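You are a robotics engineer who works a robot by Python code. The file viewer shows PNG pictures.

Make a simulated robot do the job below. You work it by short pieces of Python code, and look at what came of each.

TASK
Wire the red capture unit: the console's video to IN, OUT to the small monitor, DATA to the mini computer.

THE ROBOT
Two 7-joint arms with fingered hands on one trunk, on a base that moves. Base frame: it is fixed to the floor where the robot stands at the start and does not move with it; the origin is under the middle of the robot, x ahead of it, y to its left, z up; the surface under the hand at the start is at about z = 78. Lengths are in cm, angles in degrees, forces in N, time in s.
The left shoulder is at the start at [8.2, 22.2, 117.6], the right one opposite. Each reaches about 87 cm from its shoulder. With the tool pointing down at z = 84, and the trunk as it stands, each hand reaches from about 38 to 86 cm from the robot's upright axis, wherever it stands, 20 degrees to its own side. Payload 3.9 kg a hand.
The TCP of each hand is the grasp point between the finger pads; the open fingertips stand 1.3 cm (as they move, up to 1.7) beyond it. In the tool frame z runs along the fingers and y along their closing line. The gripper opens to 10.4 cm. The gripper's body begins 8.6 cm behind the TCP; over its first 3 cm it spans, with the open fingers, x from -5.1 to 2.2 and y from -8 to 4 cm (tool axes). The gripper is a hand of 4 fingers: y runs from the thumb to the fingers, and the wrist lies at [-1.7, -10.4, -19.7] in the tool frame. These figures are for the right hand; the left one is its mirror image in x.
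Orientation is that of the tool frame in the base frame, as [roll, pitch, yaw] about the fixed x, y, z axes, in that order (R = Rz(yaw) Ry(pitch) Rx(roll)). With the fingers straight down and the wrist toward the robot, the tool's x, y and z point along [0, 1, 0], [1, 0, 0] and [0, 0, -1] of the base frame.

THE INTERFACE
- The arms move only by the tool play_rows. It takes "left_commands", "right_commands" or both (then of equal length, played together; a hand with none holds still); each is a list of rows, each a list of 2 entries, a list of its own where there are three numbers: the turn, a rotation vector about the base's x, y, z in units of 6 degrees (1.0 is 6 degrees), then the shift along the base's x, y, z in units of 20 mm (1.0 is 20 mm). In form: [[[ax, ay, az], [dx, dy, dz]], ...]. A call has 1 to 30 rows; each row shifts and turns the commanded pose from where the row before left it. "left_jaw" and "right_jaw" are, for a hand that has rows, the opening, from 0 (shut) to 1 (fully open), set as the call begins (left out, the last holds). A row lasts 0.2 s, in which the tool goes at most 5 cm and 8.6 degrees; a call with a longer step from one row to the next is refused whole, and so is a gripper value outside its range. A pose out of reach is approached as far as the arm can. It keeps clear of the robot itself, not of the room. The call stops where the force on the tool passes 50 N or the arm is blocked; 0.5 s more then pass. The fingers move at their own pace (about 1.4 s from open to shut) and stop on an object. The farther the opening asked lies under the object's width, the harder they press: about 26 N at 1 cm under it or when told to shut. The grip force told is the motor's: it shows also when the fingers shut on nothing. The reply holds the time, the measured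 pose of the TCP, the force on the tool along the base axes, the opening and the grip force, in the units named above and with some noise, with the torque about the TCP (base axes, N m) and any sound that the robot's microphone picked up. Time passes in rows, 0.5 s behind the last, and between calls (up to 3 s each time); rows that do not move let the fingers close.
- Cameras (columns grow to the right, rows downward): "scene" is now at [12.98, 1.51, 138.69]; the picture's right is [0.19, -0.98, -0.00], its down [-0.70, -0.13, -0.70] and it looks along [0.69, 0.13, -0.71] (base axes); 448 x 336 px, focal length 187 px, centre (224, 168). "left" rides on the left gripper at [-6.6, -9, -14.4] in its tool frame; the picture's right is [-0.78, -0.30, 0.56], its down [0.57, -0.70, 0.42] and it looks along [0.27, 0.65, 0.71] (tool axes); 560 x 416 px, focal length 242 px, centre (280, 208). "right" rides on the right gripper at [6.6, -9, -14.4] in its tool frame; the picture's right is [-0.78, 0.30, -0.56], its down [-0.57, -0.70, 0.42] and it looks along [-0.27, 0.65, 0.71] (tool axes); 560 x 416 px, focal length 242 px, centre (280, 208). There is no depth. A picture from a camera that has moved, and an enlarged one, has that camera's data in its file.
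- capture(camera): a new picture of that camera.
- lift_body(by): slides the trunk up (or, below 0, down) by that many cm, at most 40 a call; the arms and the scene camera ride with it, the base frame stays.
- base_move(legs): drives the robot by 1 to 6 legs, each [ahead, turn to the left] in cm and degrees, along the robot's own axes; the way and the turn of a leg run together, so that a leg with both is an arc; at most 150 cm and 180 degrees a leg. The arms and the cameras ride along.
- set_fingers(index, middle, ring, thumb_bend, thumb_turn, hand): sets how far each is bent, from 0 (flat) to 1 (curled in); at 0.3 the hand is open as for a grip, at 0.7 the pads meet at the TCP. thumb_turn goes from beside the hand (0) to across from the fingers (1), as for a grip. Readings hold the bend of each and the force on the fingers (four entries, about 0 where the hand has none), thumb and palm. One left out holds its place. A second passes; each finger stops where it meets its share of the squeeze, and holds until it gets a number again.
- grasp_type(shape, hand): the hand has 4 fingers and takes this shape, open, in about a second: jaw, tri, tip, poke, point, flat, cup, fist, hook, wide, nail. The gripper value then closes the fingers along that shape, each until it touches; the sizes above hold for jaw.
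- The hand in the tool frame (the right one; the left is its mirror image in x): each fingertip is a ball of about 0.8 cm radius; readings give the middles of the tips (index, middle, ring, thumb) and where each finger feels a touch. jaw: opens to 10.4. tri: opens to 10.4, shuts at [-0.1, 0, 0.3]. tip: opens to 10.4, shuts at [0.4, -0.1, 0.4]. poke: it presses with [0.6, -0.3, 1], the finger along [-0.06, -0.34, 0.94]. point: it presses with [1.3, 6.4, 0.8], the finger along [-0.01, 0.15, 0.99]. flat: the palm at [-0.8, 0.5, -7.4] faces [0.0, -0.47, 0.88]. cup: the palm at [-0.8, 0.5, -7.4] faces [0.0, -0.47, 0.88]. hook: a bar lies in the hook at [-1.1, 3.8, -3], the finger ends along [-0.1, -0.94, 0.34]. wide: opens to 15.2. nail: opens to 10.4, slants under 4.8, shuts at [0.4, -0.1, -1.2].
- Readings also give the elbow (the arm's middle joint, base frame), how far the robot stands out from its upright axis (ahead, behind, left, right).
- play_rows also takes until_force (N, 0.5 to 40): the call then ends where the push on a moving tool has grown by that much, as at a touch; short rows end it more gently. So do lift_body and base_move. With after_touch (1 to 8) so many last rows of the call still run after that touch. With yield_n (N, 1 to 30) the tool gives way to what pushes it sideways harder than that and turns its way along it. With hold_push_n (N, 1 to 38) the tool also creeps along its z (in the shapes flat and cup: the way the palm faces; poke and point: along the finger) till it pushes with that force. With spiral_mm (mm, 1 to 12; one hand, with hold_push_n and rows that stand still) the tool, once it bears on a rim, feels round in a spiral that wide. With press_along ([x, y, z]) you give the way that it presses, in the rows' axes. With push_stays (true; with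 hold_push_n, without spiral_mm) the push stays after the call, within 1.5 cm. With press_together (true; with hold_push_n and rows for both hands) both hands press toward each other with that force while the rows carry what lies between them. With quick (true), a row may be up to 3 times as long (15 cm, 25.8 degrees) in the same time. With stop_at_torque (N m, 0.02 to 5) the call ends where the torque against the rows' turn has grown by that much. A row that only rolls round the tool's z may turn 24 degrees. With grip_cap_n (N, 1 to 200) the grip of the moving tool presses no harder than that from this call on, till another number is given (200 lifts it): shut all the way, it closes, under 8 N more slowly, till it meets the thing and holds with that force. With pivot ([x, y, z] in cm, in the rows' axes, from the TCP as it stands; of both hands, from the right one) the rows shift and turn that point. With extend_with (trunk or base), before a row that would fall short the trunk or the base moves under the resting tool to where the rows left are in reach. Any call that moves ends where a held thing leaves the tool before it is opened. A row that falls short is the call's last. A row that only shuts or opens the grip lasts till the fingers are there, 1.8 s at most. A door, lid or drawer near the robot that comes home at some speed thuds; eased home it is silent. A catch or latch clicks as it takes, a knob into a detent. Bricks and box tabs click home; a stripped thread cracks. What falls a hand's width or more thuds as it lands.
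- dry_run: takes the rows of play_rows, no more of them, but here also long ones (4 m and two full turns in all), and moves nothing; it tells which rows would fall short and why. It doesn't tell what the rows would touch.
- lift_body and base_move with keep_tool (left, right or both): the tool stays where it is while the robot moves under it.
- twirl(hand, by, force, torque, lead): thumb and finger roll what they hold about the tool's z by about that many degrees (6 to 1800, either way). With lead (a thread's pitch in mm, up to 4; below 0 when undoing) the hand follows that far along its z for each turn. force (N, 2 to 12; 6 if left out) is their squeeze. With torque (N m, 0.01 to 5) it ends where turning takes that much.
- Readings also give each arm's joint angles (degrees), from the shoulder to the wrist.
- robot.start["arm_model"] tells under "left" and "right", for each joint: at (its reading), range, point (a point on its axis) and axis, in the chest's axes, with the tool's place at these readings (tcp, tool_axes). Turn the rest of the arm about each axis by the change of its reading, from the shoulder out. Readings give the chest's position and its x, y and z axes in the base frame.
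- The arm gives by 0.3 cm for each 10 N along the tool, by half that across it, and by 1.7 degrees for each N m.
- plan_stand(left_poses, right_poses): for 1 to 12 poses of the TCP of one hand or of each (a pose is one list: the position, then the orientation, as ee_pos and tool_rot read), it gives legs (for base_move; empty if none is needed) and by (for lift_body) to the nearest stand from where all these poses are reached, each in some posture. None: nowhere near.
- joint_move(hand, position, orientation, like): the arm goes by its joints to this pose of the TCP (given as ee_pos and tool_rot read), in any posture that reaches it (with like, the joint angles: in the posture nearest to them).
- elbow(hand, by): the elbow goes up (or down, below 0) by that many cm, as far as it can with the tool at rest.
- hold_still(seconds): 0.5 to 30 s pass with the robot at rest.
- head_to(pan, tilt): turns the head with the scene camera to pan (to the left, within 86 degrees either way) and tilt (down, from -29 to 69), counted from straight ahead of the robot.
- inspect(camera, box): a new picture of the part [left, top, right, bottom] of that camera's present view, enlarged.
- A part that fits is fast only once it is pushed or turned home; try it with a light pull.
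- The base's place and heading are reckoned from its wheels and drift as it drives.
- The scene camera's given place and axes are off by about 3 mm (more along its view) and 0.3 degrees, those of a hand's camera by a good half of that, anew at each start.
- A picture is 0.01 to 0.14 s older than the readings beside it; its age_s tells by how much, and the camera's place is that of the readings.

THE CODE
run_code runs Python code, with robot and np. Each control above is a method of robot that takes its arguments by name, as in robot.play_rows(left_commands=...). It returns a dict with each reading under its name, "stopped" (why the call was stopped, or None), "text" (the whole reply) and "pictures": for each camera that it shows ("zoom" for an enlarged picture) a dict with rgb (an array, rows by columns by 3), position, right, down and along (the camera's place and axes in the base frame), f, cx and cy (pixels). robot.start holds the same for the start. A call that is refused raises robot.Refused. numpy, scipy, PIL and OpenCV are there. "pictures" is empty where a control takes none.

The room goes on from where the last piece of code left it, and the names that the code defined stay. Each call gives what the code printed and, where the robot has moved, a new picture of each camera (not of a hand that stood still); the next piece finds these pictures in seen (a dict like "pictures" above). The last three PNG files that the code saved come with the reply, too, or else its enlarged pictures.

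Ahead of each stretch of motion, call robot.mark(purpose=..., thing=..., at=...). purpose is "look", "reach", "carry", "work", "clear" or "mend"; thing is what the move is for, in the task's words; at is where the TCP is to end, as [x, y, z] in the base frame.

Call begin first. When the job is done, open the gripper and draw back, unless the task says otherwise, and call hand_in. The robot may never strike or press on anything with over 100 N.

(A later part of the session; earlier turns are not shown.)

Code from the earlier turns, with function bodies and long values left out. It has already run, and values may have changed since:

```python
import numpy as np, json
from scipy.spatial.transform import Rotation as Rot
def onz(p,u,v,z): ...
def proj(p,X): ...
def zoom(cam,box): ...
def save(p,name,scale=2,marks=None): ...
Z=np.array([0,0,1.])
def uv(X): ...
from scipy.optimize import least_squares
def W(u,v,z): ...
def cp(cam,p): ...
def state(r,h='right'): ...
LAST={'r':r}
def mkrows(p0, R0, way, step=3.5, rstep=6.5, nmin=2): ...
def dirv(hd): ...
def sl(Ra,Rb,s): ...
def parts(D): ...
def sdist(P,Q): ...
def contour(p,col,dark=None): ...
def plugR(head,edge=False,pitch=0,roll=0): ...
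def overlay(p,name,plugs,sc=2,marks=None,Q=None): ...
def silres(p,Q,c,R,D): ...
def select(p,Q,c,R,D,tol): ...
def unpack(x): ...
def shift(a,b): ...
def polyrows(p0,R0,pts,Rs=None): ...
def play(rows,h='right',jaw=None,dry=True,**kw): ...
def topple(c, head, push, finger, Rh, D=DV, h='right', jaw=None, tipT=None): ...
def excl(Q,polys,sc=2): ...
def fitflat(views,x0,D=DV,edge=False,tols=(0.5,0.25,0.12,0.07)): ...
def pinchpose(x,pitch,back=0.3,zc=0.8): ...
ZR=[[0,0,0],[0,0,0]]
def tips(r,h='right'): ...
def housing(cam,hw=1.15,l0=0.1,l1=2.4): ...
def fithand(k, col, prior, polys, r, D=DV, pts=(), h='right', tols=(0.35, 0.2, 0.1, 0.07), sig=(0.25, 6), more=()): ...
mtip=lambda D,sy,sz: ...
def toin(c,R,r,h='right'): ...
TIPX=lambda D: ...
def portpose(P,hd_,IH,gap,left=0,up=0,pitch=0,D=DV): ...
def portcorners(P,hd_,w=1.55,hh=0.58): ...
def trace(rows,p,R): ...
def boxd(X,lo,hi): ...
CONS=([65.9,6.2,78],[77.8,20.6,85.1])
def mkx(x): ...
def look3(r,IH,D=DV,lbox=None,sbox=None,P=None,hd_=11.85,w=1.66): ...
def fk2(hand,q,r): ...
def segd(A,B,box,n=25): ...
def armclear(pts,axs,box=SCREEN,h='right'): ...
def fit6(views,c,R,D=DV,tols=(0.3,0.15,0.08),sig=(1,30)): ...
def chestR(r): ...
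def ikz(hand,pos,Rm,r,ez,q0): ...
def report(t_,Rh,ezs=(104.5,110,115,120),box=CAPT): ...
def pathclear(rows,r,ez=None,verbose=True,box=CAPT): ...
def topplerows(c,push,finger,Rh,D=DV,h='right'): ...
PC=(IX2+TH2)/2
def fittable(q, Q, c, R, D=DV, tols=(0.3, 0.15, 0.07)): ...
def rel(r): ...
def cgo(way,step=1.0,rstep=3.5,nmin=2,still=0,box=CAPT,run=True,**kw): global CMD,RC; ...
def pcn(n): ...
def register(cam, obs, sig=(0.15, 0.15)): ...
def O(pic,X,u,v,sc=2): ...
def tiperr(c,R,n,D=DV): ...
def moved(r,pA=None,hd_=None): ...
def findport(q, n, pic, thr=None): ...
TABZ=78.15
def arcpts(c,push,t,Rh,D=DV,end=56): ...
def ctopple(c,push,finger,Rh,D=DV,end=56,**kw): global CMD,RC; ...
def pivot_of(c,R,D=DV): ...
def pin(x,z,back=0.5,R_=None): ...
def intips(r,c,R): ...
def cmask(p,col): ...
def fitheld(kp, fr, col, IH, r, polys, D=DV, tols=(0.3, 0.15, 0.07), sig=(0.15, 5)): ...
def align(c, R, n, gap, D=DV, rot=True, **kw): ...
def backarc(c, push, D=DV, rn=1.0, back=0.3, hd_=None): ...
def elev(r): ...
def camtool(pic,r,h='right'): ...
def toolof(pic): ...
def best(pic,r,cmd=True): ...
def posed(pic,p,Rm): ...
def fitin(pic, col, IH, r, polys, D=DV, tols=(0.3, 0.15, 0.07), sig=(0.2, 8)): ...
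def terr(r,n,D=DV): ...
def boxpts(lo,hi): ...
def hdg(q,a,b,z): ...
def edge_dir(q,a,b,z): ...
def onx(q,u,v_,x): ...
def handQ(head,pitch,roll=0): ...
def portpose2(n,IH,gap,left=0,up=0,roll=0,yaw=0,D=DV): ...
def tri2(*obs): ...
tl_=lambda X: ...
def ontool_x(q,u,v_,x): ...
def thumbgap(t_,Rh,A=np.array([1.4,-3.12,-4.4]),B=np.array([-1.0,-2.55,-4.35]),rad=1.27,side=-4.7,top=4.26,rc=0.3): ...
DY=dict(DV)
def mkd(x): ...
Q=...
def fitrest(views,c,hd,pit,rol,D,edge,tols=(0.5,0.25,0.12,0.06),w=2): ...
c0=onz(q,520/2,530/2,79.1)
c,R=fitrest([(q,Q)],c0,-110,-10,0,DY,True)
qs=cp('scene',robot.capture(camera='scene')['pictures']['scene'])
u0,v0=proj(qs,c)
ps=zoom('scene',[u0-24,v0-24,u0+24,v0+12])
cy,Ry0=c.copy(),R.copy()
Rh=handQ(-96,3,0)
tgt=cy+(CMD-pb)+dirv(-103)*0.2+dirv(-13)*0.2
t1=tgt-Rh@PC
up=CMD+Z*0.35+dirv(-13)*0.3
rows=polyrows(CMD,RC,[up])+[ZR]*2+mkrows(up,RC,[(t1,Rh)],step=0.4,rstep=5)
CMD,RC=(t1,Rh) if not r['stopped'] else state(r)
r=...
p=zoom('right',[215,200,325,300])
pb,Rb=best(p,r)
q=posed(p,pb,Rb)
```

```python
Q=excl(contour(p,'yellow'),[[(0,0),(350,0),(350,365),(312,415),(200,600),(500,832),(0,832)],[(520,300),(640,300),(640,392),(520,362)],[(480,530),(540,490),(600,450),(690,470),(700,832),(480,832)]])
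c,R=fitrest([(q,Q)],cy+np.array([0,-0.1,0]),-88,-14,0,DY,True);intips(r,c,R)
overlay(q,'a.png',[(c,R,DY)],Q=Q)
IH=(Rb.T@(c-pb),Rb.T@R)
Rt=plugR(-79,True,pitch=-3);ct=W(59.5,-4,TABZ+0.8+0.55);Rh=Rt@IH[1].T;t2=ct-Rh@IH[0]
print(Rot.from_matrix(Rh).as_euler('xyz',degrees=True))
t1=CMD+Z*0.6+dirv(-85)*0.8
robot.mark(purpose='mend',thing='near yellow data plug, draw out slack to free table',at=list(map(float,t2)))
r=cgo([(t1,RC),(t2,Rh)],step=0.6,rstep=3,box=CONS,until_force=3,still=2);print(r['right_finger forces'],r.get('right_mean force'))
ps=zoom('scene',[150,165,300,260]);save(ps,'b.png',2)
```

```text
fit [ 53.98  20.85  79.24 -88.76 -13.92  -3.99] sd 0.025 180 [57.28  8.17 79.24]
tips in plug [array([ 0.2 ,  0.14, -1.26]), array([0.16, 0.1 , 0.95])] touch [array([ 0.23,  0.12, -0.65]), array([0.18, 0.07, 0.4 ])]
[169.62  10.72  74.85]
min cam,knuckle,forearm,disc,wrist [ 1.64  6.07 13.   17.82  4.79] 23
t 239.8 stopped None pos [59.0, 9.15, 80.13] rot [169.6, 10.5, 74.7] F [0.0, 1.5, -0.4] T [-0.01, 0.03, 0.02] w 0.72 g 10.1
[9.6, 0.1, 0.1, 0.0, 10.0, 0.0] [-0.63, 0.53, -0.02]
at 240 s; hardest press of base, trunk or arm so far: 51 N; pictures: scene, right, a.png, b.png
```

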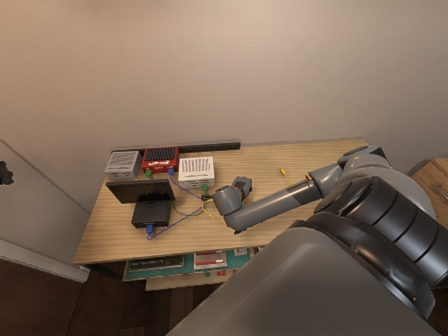

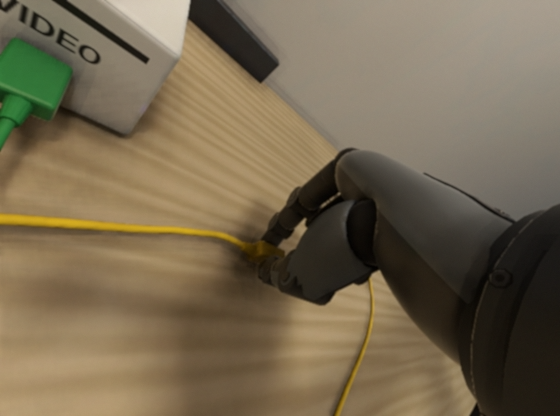

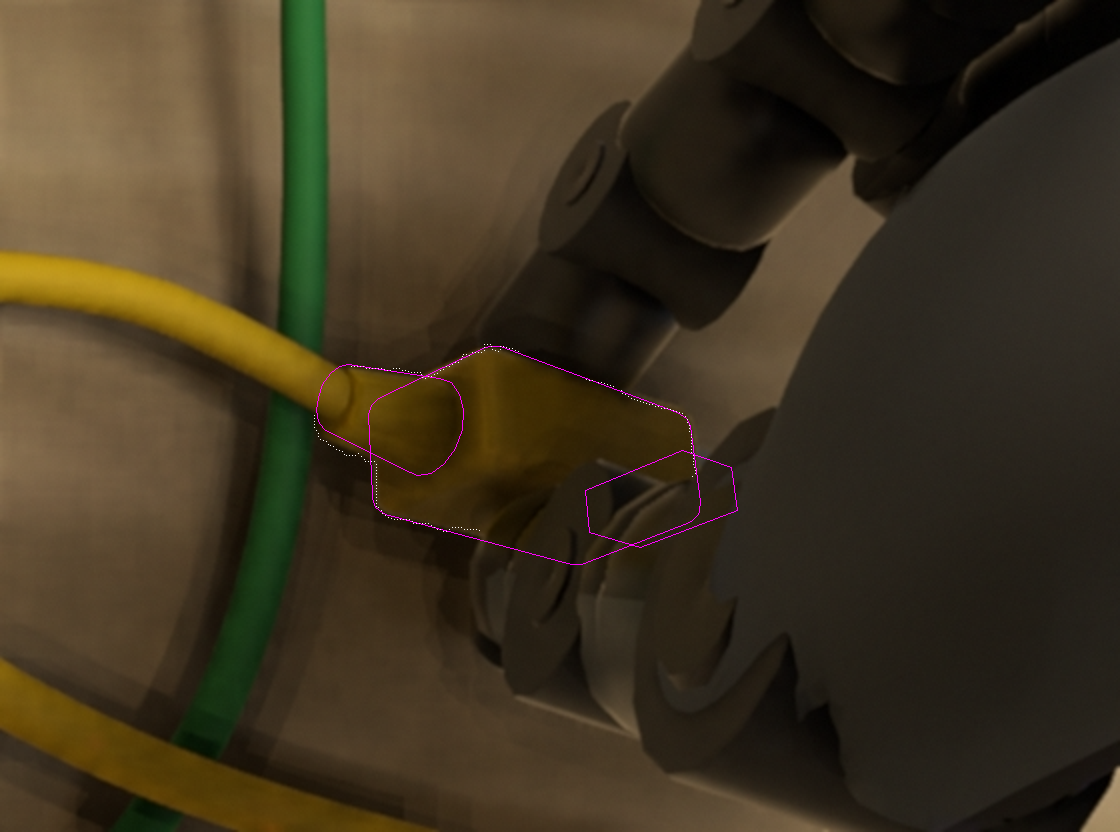

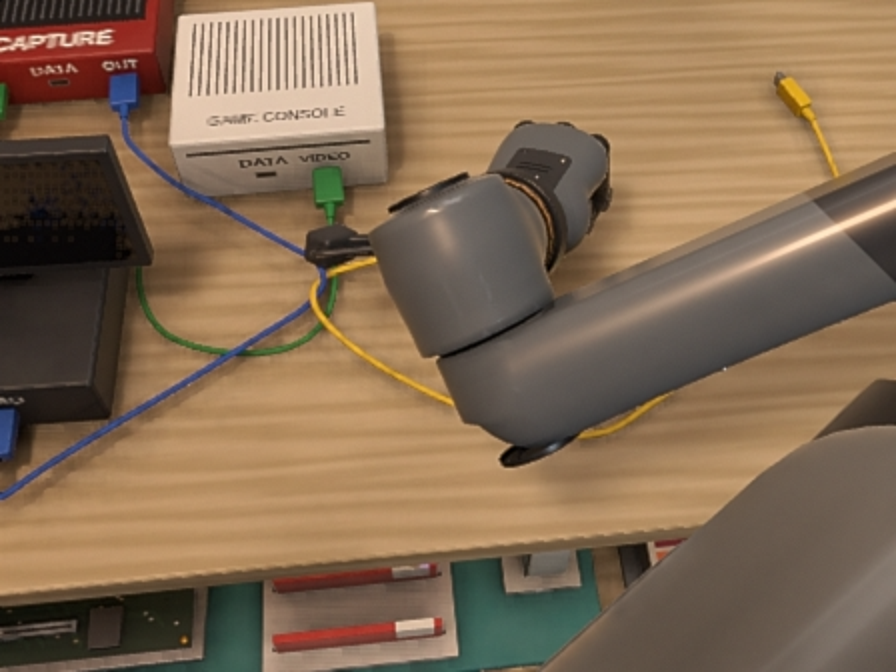

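```python
Rt=plugR(-79,True,pitch=-2);ct=W(59.6,-1.5,TABZ+0.8+0.08);Rh=Rt@IH[1].T;t2=ct-Rh@IH[0]
robot.mark(purpose='carry',thing='near yellow data plug to free table, to lay it flat',at=list(map(float,t2)))
r=cgo([(t2+Z*0.35,Rh),(t2,Rh)],step=0.6,rstep=3,box=CONS,until_force=2.5)
r=play([ZR]*2,jaw=0.42);print(r['right_fingertips'])
p=zoom('right',[215,200,325,300]);pb,Rb=best(p,r);q=posed(p,pb,Rb)
overlay(q,'a.png',[(ct,Rt,DY)],Q=contour(p,'yellow'))
ps=zoom('scene',[140,165,300,260]);save(ps,'b.png',2)
```

```text
min cam,knuckle,forearm,disc,wrist [ 7.09  9.77 17.93 22.5   9.82] 7
t 242.1 stopped None pos [58.46, 11.67, 79.71] rot [169.3, 11.5, 74.6] F [0.9, -0.5, -0.4] T [-0.01, -0.02, -0.02] w 0.71 g 9.6
t 244.0 stopped None pos [58.7, 11.62, 79.89] rot [169.5, 11.3, 74.7] F [2.1, -1.4, 8.1] T [0.04, 0.24, -0.03] w 4.8 g 0.0
[[0.93, 2.83, 0.43], [-1.16, -0.37, -4.6], [-3.02, -0.69, -5.45], [-0.04, -3.5, 0.21]]
at 244 s; hardest press of base, trunk or arm so far: 51 N; pictures: scene, right, a.png, b.png
```

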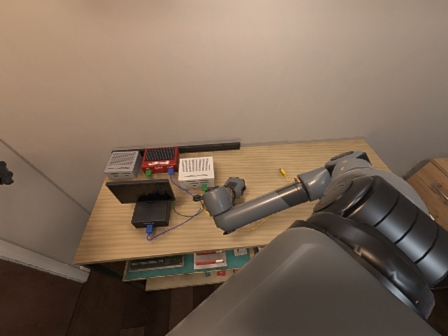

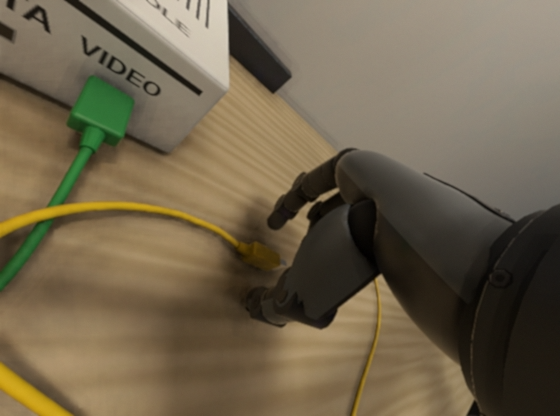

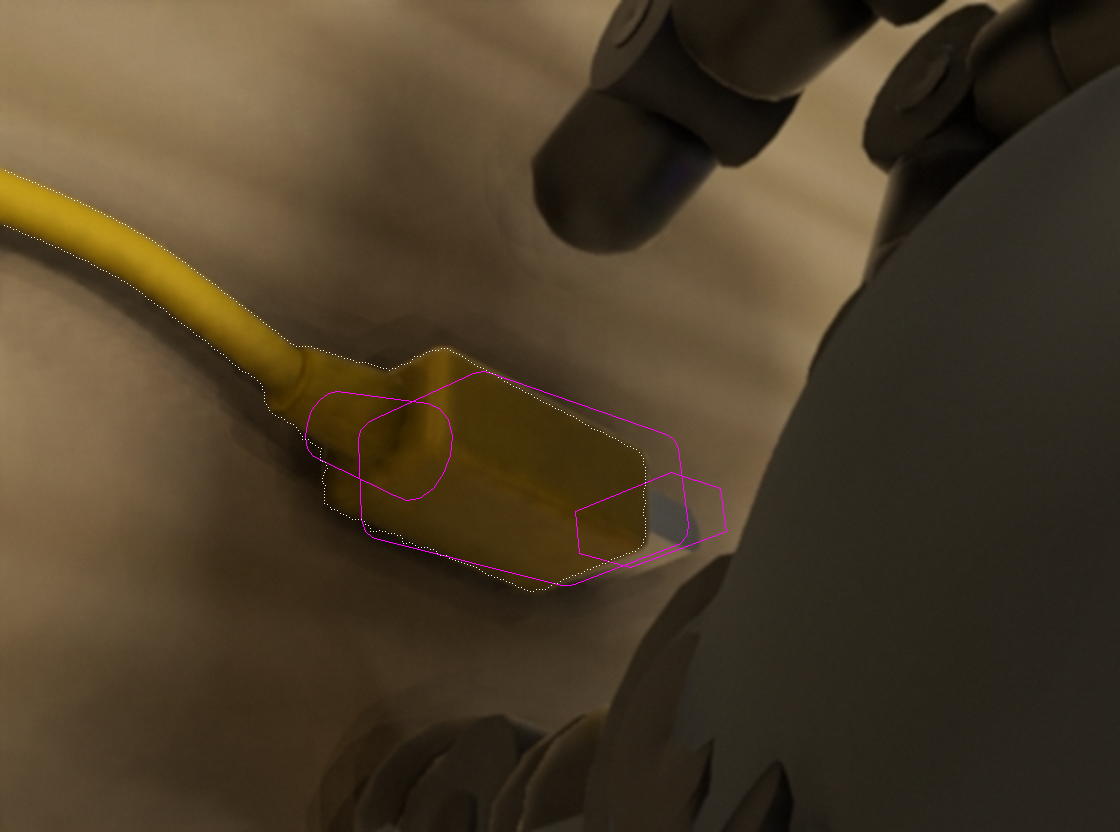

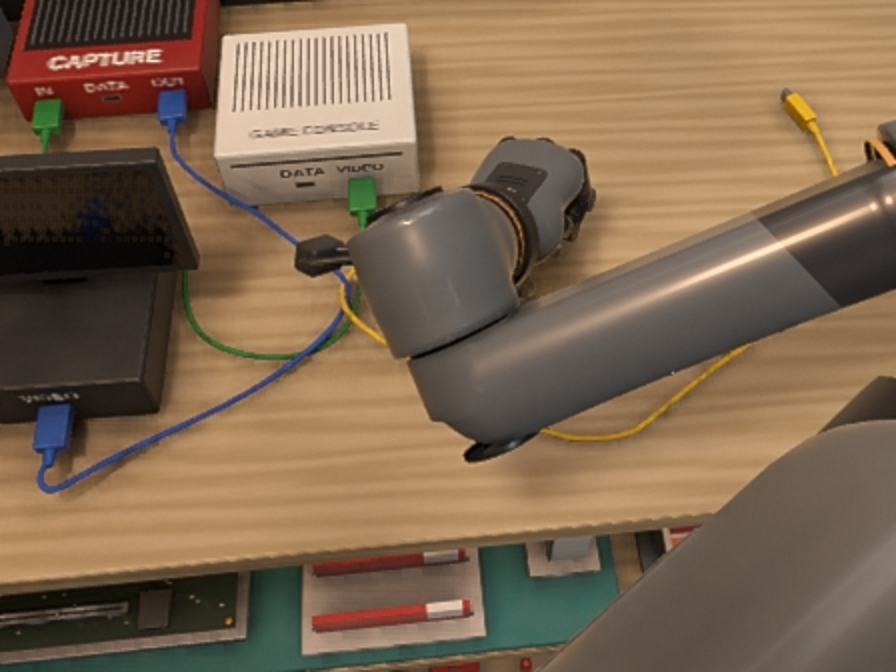

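```python
pb,Rb=best(p,r,cmd=False);q=posed(p,pb,Rb)
Q=excl(contour(p,'yellow'),[[(0,0),(305,0),(305,345),(268,410),(200,600),(500,832),(0,832)],[(300,400),(330,440),(330,470),(290,470)]])
c,R=fitrest([(q,Q)],ct,-85,-3,0,DY,True);intips(r,c,R)
overlay(q,'a.png',[(c,R,DY)],Q=Q)
print(r['right_finger forces'],r['right_touch'],CMD-pb)
```

```text
fit [ 58.47  12.36  78.97 -87.69  -1.51   4.62] sd 0.022 268 [59.75 -1.11 78.97]
tips in plug [array([ 0.71,  0.59, -3.26]), array([-0.09,  0.35,  3.09])] touch [array([-0.42, -0.76,  3.34])]
[0.1, 0.1, 0.0, 0.0, 7.6, 0.0] [None, None, None, [0.47, -3.95, 1.18]] [-0.15 -0.16 -0.35]
at 244 s; hardest press of base, trunk or arm so far: 51 N; pictures: a.png
```

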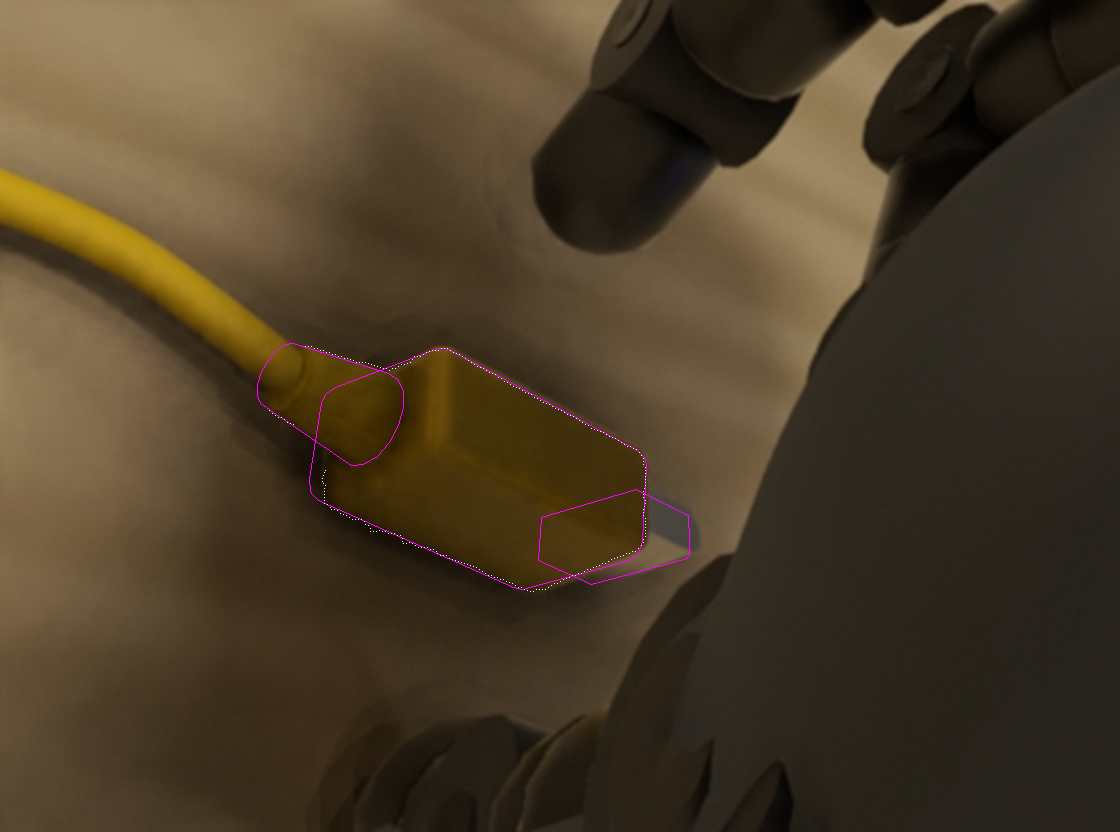

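```python
cy=c.copy();hy=-87.5;dy=dirv(hy);push=dirv(hy+90);Rh=handQ(hy,7,0)
tt=np.array([0.0,-3.5,0.25]);base=np.array([cy[0],cy[1],TABZ])+push*DY['T']/2+np.array([-0.02,-0.08,0])
n,s=1.84,1.3
ab=[(-2.9,1.5),(-2.3,1.35)]+[(-n*np.cos(a)+s*np.sin(a),n*np.sin(a)+s*np.cos(a)) for a in np.radians([0,14,28,42,56,72])]+[(0.9,2.0),(0.92,1.9)]
pts=[base+push*a+Z*b-Rh@tt for a,b in ab];Rs_=[sl(RC,Rh,0.5)]+[Rh]*(len(pts)-1)
pts[0]=pts[0]+Rh@tt-Rs_[0]@tt
robot.mark(purpose='work',thing='lay the near yellow data plug flat',at=list(map(float,pts[-1])))
r=play(polyrows(CMD,RC,pts,Rs_)+[ZR]*2);CMD,RC=pts[-1],Rh
print(r['right_finger forces'],r['right_touch'],r.get('right_mean force'))
p=zoom('right',[215,215,325,315]);pb,Rb=best(p,r);q=posed(p,pb,Rb)
cf=base+push*0.8+Z*0.53
overlay(q,'a.png',[(cf,plugR(hy),DY)],Q=contour(p,'yellow'))
```

```text
t 246.6 stopped None pos [63.39, 11.64, 80.7] rot [176.9, 6.4, 75.1] F [0.2, -1.0, 1.7] T [0.01, 0.05, -0.01] w 4.47 g 0.0
[0.0, 0.0, 0.0, 0.1, 1.8, 0.0] [None, None, None, [0.37, -3.59, 1.36]] [-0.02, 0.05, 0.78]
at 247 s; hardest press of base, trunk or arm so far: 51 N; pictures: scene, right, a.png
```

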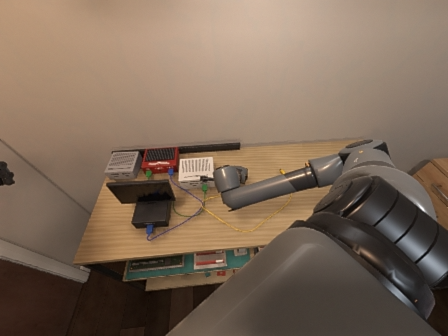

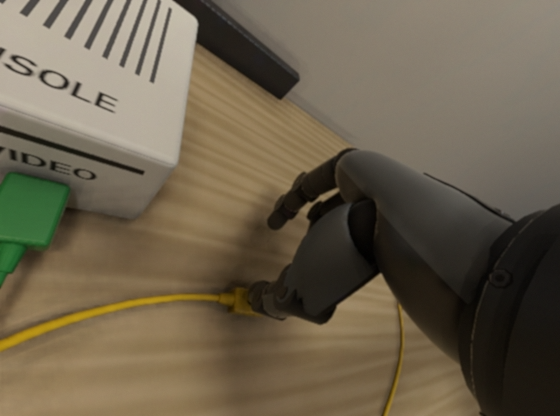

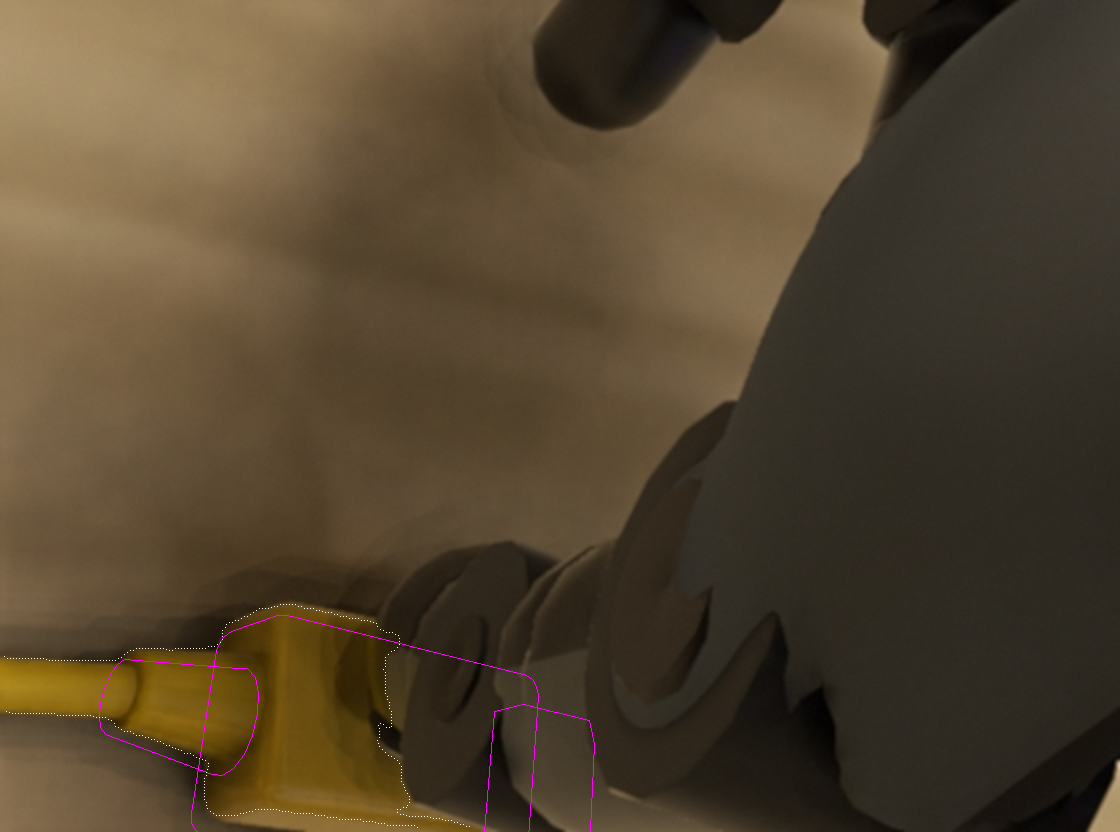

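```python
t1=CMD+Z*0.35;t2=CMD+Z*0.85;t3=cf-dy*0.3+Z*2.0-Rh@PC
robot.mark(purpose='reach',thing='near yellow data plug',at=list(map(float,t3)))
r=play(polyrows(CMD,RC,[CMD+Z*0.12,t1,t2])+mkrows(t2,Rh,[(t3,Rh)],step=1.2));CMD=t3
p=zoom('right',[205,210,315,310]);pb,Rb=best(p,r);q=posed(p,pb,Rb)
overlay(q,'a.png',[(cf,plugR(hy),DY)],Q=contour(p,'yellow'))
```

```text
t 248.9 stopped None pos [59.8, 12.51, 81.22] rot [176.9, 6.4, 75.1] F [0.2, -0.1, 0.3] T [0.04, -0.03, -0.01] w 4.42 g 0.0
at 249 s; hardest press of base, trunk or arm so far: 51 N; pictures: scene, right, a.png
```

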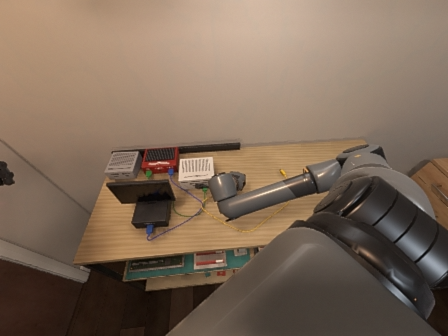

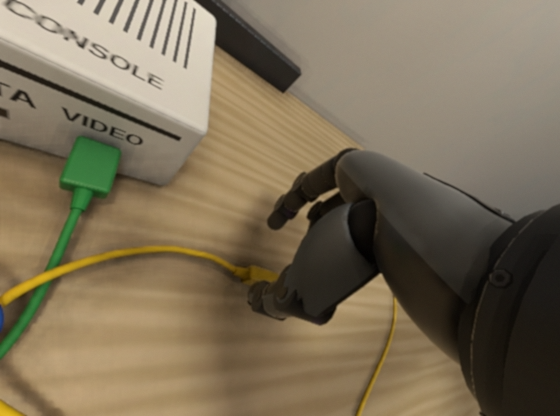

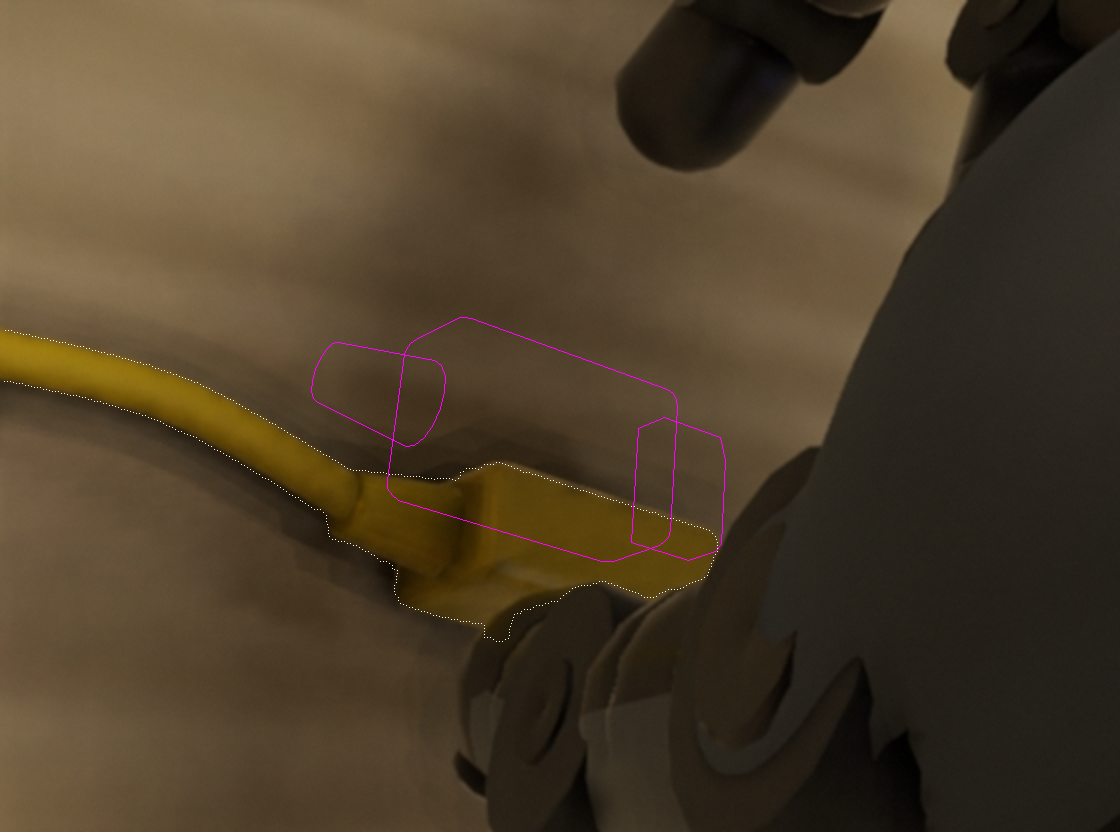

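```python
Q=excl(contour(p,'yellow'),[[(0,0),(355,0),(355,465),(325,525),(200,700),(500,832),(0,832)],[(480,620),(560,590),(600,575),(650,590),(705,570),(720,832),(480,832)],[(370,540),(410,560),(410,590),(370,590)]])
c,R=fitrest([(q,Q)],cy,-85,-1,0,DY,True);overlay(q,'a.png',[(c,R,DY)],Q=Q)
cy,Ry0=c.copy(),R.copy();hy=float(Rot.from_matrix(R).as_euler('ZYX',degrees=True)[0]);dy=dirv(hy);push=-dirv(hy+90)
off=CMD-pb;print(off,hy)
base=np.array([cy[0],cy[1],TABZ])+push*DY['T']/2+off*[1,1,0]
tm=np.array([-1.04,0.03,-0.28]);Rs=handQ(hy,-3,0)
t0=base+dy*0.85+push*(-2.35)+Z*3.6-Rs@tm
robot.mark(purpose='mend',thing='near yellow data plug, to roll it flat and pin it',at=list(map(float,t0)))
r=robot.set_fingers(index=0.6,middle=0.742,thumb_bend=0.44,hand='right');LAST['r']=r
r=cgo([(t0,Rs)],step=0.5,rstep=2.2,box=CONS,still=2);print(r['right_bend'],r['right_fingertips'])
p=zoom('right',[205,210,315,310]);pb,Rb=best(p,r);q=posed(p,pb,Rb)
overlay(q,'b.png',[(cy,Ry0,DY)]);print(CMD-pb,[Ry0.T@(pb+Rb@np.array(t)-cy) for t in r['right_fingertips']])
```

```text
fit [ 58.53  12.22  79.03 -86.67  -2.75   3.31] sd 0.016 184 [59.77 -1.26 79.03]
[-0.06 -0.11 -0.08] -86.66599973953421
min cam,knuckle,forearm,disc,wrist [ 7.91  8.95 17.45 21.01 12.  ] 7
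t 251.9 stopped None pos [60.53, 12.5, 81.59] rot [179.6, -3.2, 76.1] F [-0.2, -0.6, -0.2] T [-0.01, -0.02, 0.01] w 4.91 g 0.1
[0.6, 0.85, 0.95, 0.47, 1.0] [[0.87, 2.08, 0.45], [-1.16, -0.63, -2.93], [-3.02, -0.69, -5.45], [-0.21, -4.17, 0.36]]
[-0.03 -0.09 -0.03] [array([-0.48,  1.88, -4.44]), array([ 0.67,  5.36, -1.37]), array([ 2.43,  7.89, -0.84]), array([-1.3 ,  2.18,  1.84])]
at 252 s; hardest press of base, trunk or arm so far: 51 N; pictures: scene, right, a.png, b.png
```

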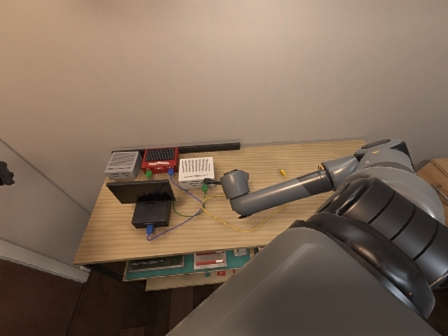

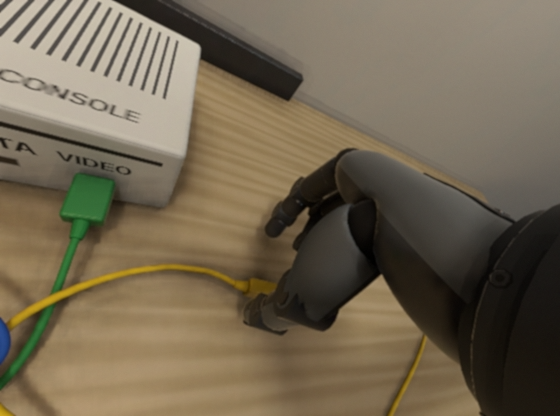

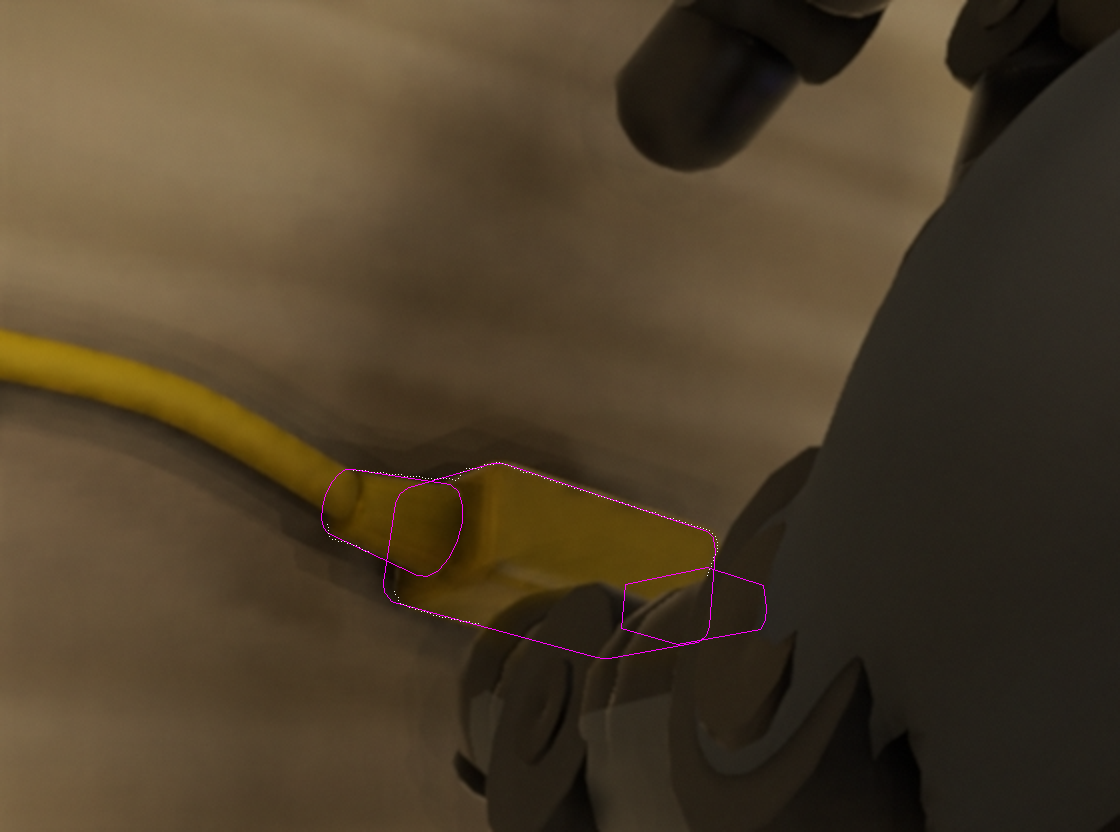

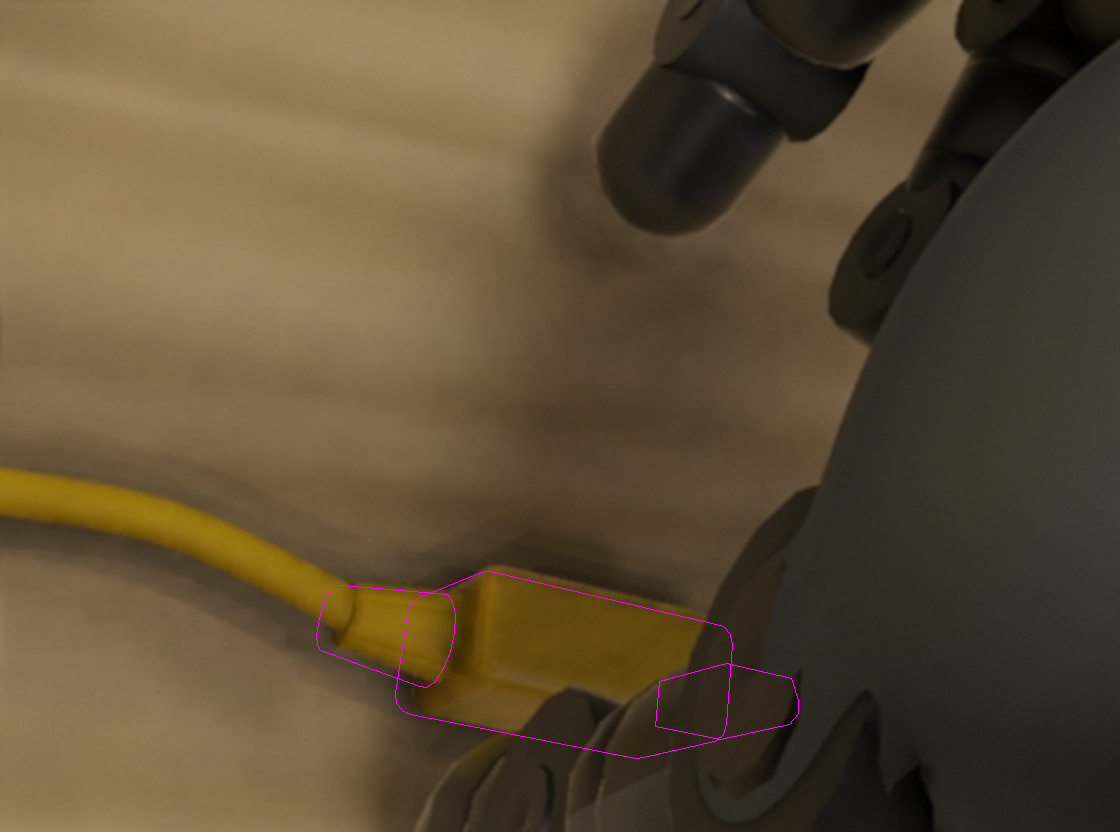

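```python
r=robot.set_fingers(middle=0.742,hand='right');LAST['r']=r;print(r['right_bend'],r['right_fingertips'],r['right_finger forces'])
```

```text
[0.6, 0.82, 0.95, 0.47, 1.0] [[0.87, 2.08, 0.45], [-1.06, -0.73, -2.15], [-3.02, -0.69, -5.45], [-0.21, -4.17, 0.36]] [0.0, 0.0, 0.1, 0.1, 0.0, 0.0]
at 253 s; hardest press of base, trunk or arm so far: 51 N; pictures: scene
```

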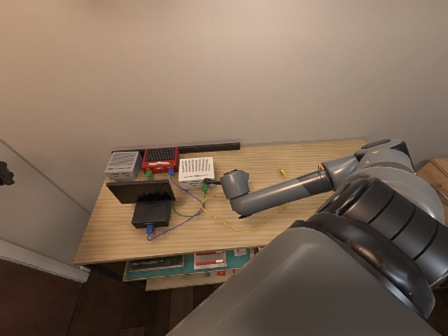

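```python
t1=CMD-Z*0.6-push*0.15
r=cgo([(t1,RC)],step=0.15,box=CONS,grip_cap_n=26);print(r['right_bend'],r['right_fingertips'],r['right_finger forces'])
```

```text
min cam,knuckle,forearm,disc,wrist [10.52  8.96 20.25 23.44 15.17] 7
t 254.8 stopped None pos [60.66, 12.47, 80.99] rot [179.5, -3.1, 76.1] F [0.0, 0.6, -0.7] T [-0.03, 0.0, 0.03] w 4.92 g 0.0
[0.6, 0.74, 0.95, 0.5, 1.0] [[0.87, 2.08, 0.45], [-1.14, 0.04, -0.42], [-3.02, -0.69, -5.45], [-0.21, -4.17, 0.36]] [0.0, 0.0, 0.0, 0.0, 0.0, 0.1]
at 255 s; hardest press of base, trunk or arm so far: 51 N; pictures: scene, right
```

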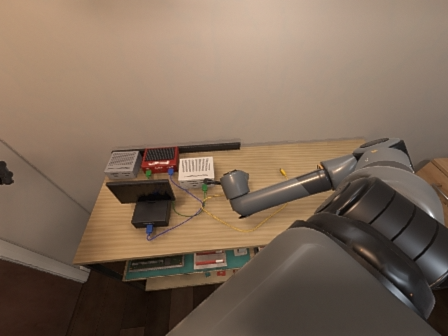

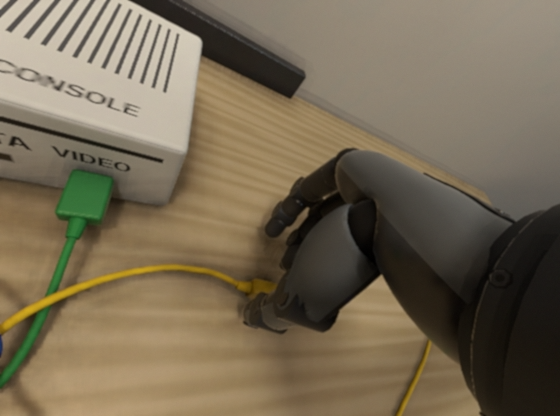

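```python
tm=np.array(r['right_fingertips'][1]);base3=base-push*0.04
path=[(-2.45,2.3,-3),(-2.4,1.7,-3),(-2.2,1.56,-3),(-1.96,1.58,-3),(-1.74,1.78,-2.5),(-1.5,1.98,-2),(-0.96,2.24,-1),(-0.39,2.35,0),(0.18,2.3,1),(0.68,2.12,2.2),(1.05,1.88,3.4),(1.1,1.72,4)]
Rs_=[handQ(hy,pi,0) for a,b,pi in path];pts=[base3+dy*0.85+push*a+Z*b-R_@tm for (a,b,pi),R_ in zip(path,Rs_)]
robot.mark(purpose='work',thing='lay the near yellow data plug flat and pin it',at=list(map(float,pts[-1])))
r=play(polyrows(CMD,RC,pts,Rs_)+[ZR]*2,until_force=8)
CMD,RC=(pts[-1],Rs_[-1]) if not r['stopped'] else state(r)
print(r['right_finger forces'],r['right_fingertips'],r['right_touch'],r.get('right_mean force'))
p=zoom('right',[215,200,325,300]);pb,Rb=best(p,r);q=posed(p,pb,Rb)
cf=base3-off*[1,1,0]+push*0.8+Z*0.53
overlay(q,'a.png',[(cf,plugR(hy),DY)],marks=[pb+Rb@np.array(t) for t in r['right_fingertips']],Q=contour(p,'yellow'))
```

```text
t 258.6 stopped stopped in row 14 (right hand): the force on the tool changed by as much as was asked; the commanded pose now lies on the row's line, as far along as the tool got pos [57.12, 12.6, 79.97] rot [177.2, 3.4, 76.3] F [-1.6, 1.0, 5.1] T [-0.05, -0.01, -0.02] w 4.92 g 2.7
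[0.0, 5.2, 0.0, 0.0, 0.0, 0.0] [[0.87, 2.08, 0.45], [-1.15, 0.33, -0.17], [-3.02, -0.69, -5.45], [-0.21, -4.17, 0.36]] [None, [-0.7, 0.42, 0.54], None, None] [-0.86, -0.12, 7.79]
at 259 s; hardest press of base, trunk or arm so far: 51 N; pictures: scene, right, a.png
```

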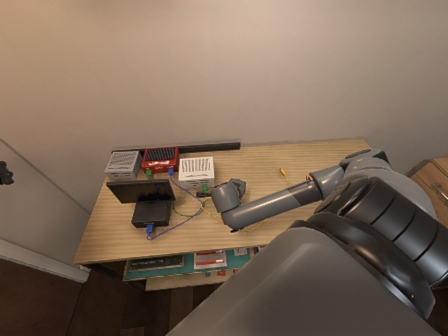

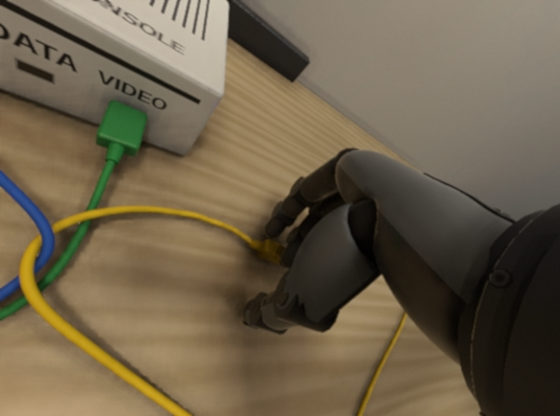

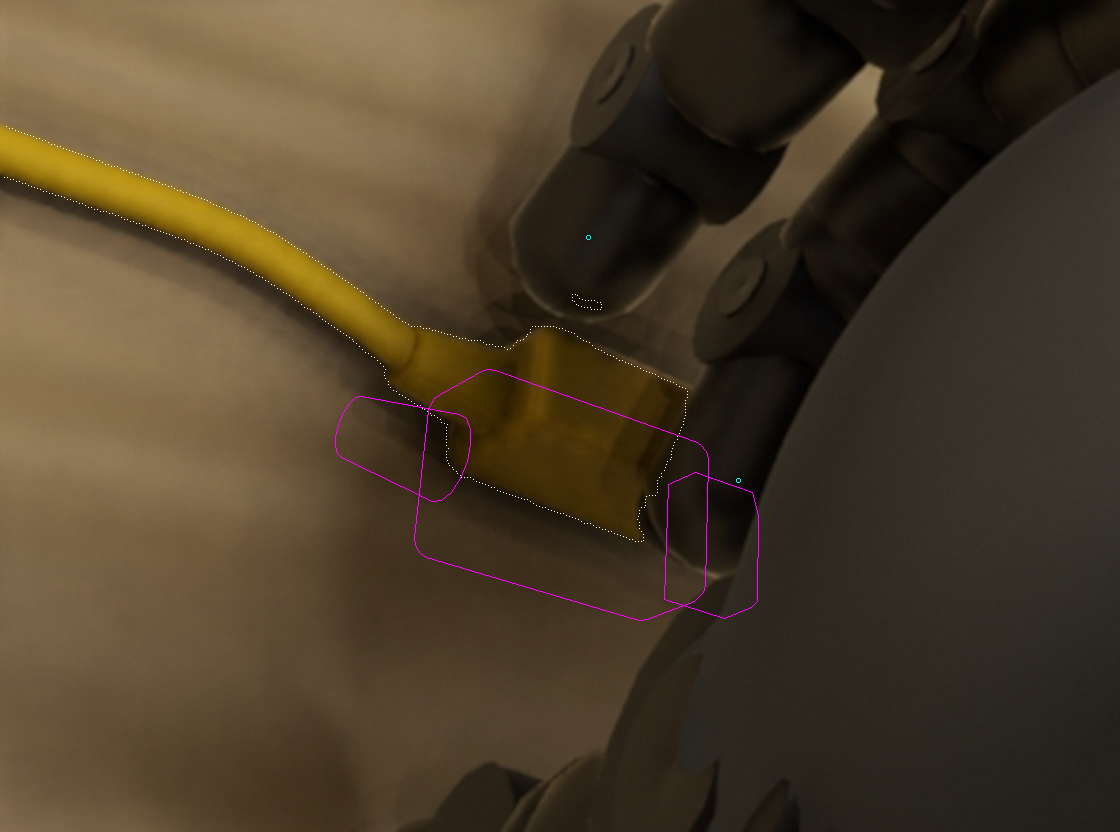

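```python
pb,Rb=best(p,r,cmd=False);q=posed(p,pb,Rb)
Q=excl(contour(p,'yellow'),[[(0,0),(412,0),(412,322),(383,375),(200,700),(0,832)],[(560,280),(620,280),(620,315),(560,315)],[(684,395),(720,395),(680,560),(632,535),(634,480)]])
for ro in (0,30,60,90):
    c,R=fitrest([(q,Q)],cf-push*0.6+dy*0.3+Z*0.2,hy,0,ro,DY,True)
    overlay(q,'f%d.png'%ro,[(c,R,DY)],Q=Q)
p2=zoom('right',[250,228,300,272]);save(p2,'c.png',2)
qs=cp('scene',robot.capture(camera='scene')['pictures']['scene']);u0,v0=proj(qs,c)
```

```text
fit [ 57.75  11.94  79.04 -92.38   3.36   3.53] sd 0.019 205 [58.96 -1.36 79.04]
fit [ 57.75  11.94  79.04 -92.38   3.36   3.53] sd 0.019 205 [58.96 -1.36 79.04]
fit [  57.5    12.21   79.54 -115.78   37.8    62.92] sd 0.026 198 [58.78 -1.04 79.54]
fit [ 58.05  11.69  78.54 -90.18   0.   117.65] sd 0.062 188 [59.19 -1.67 78.54]
at 259 s; hardest press of base, trunk or arm so far: 51 N; pictures: f60.png, f90.png, c.png
```

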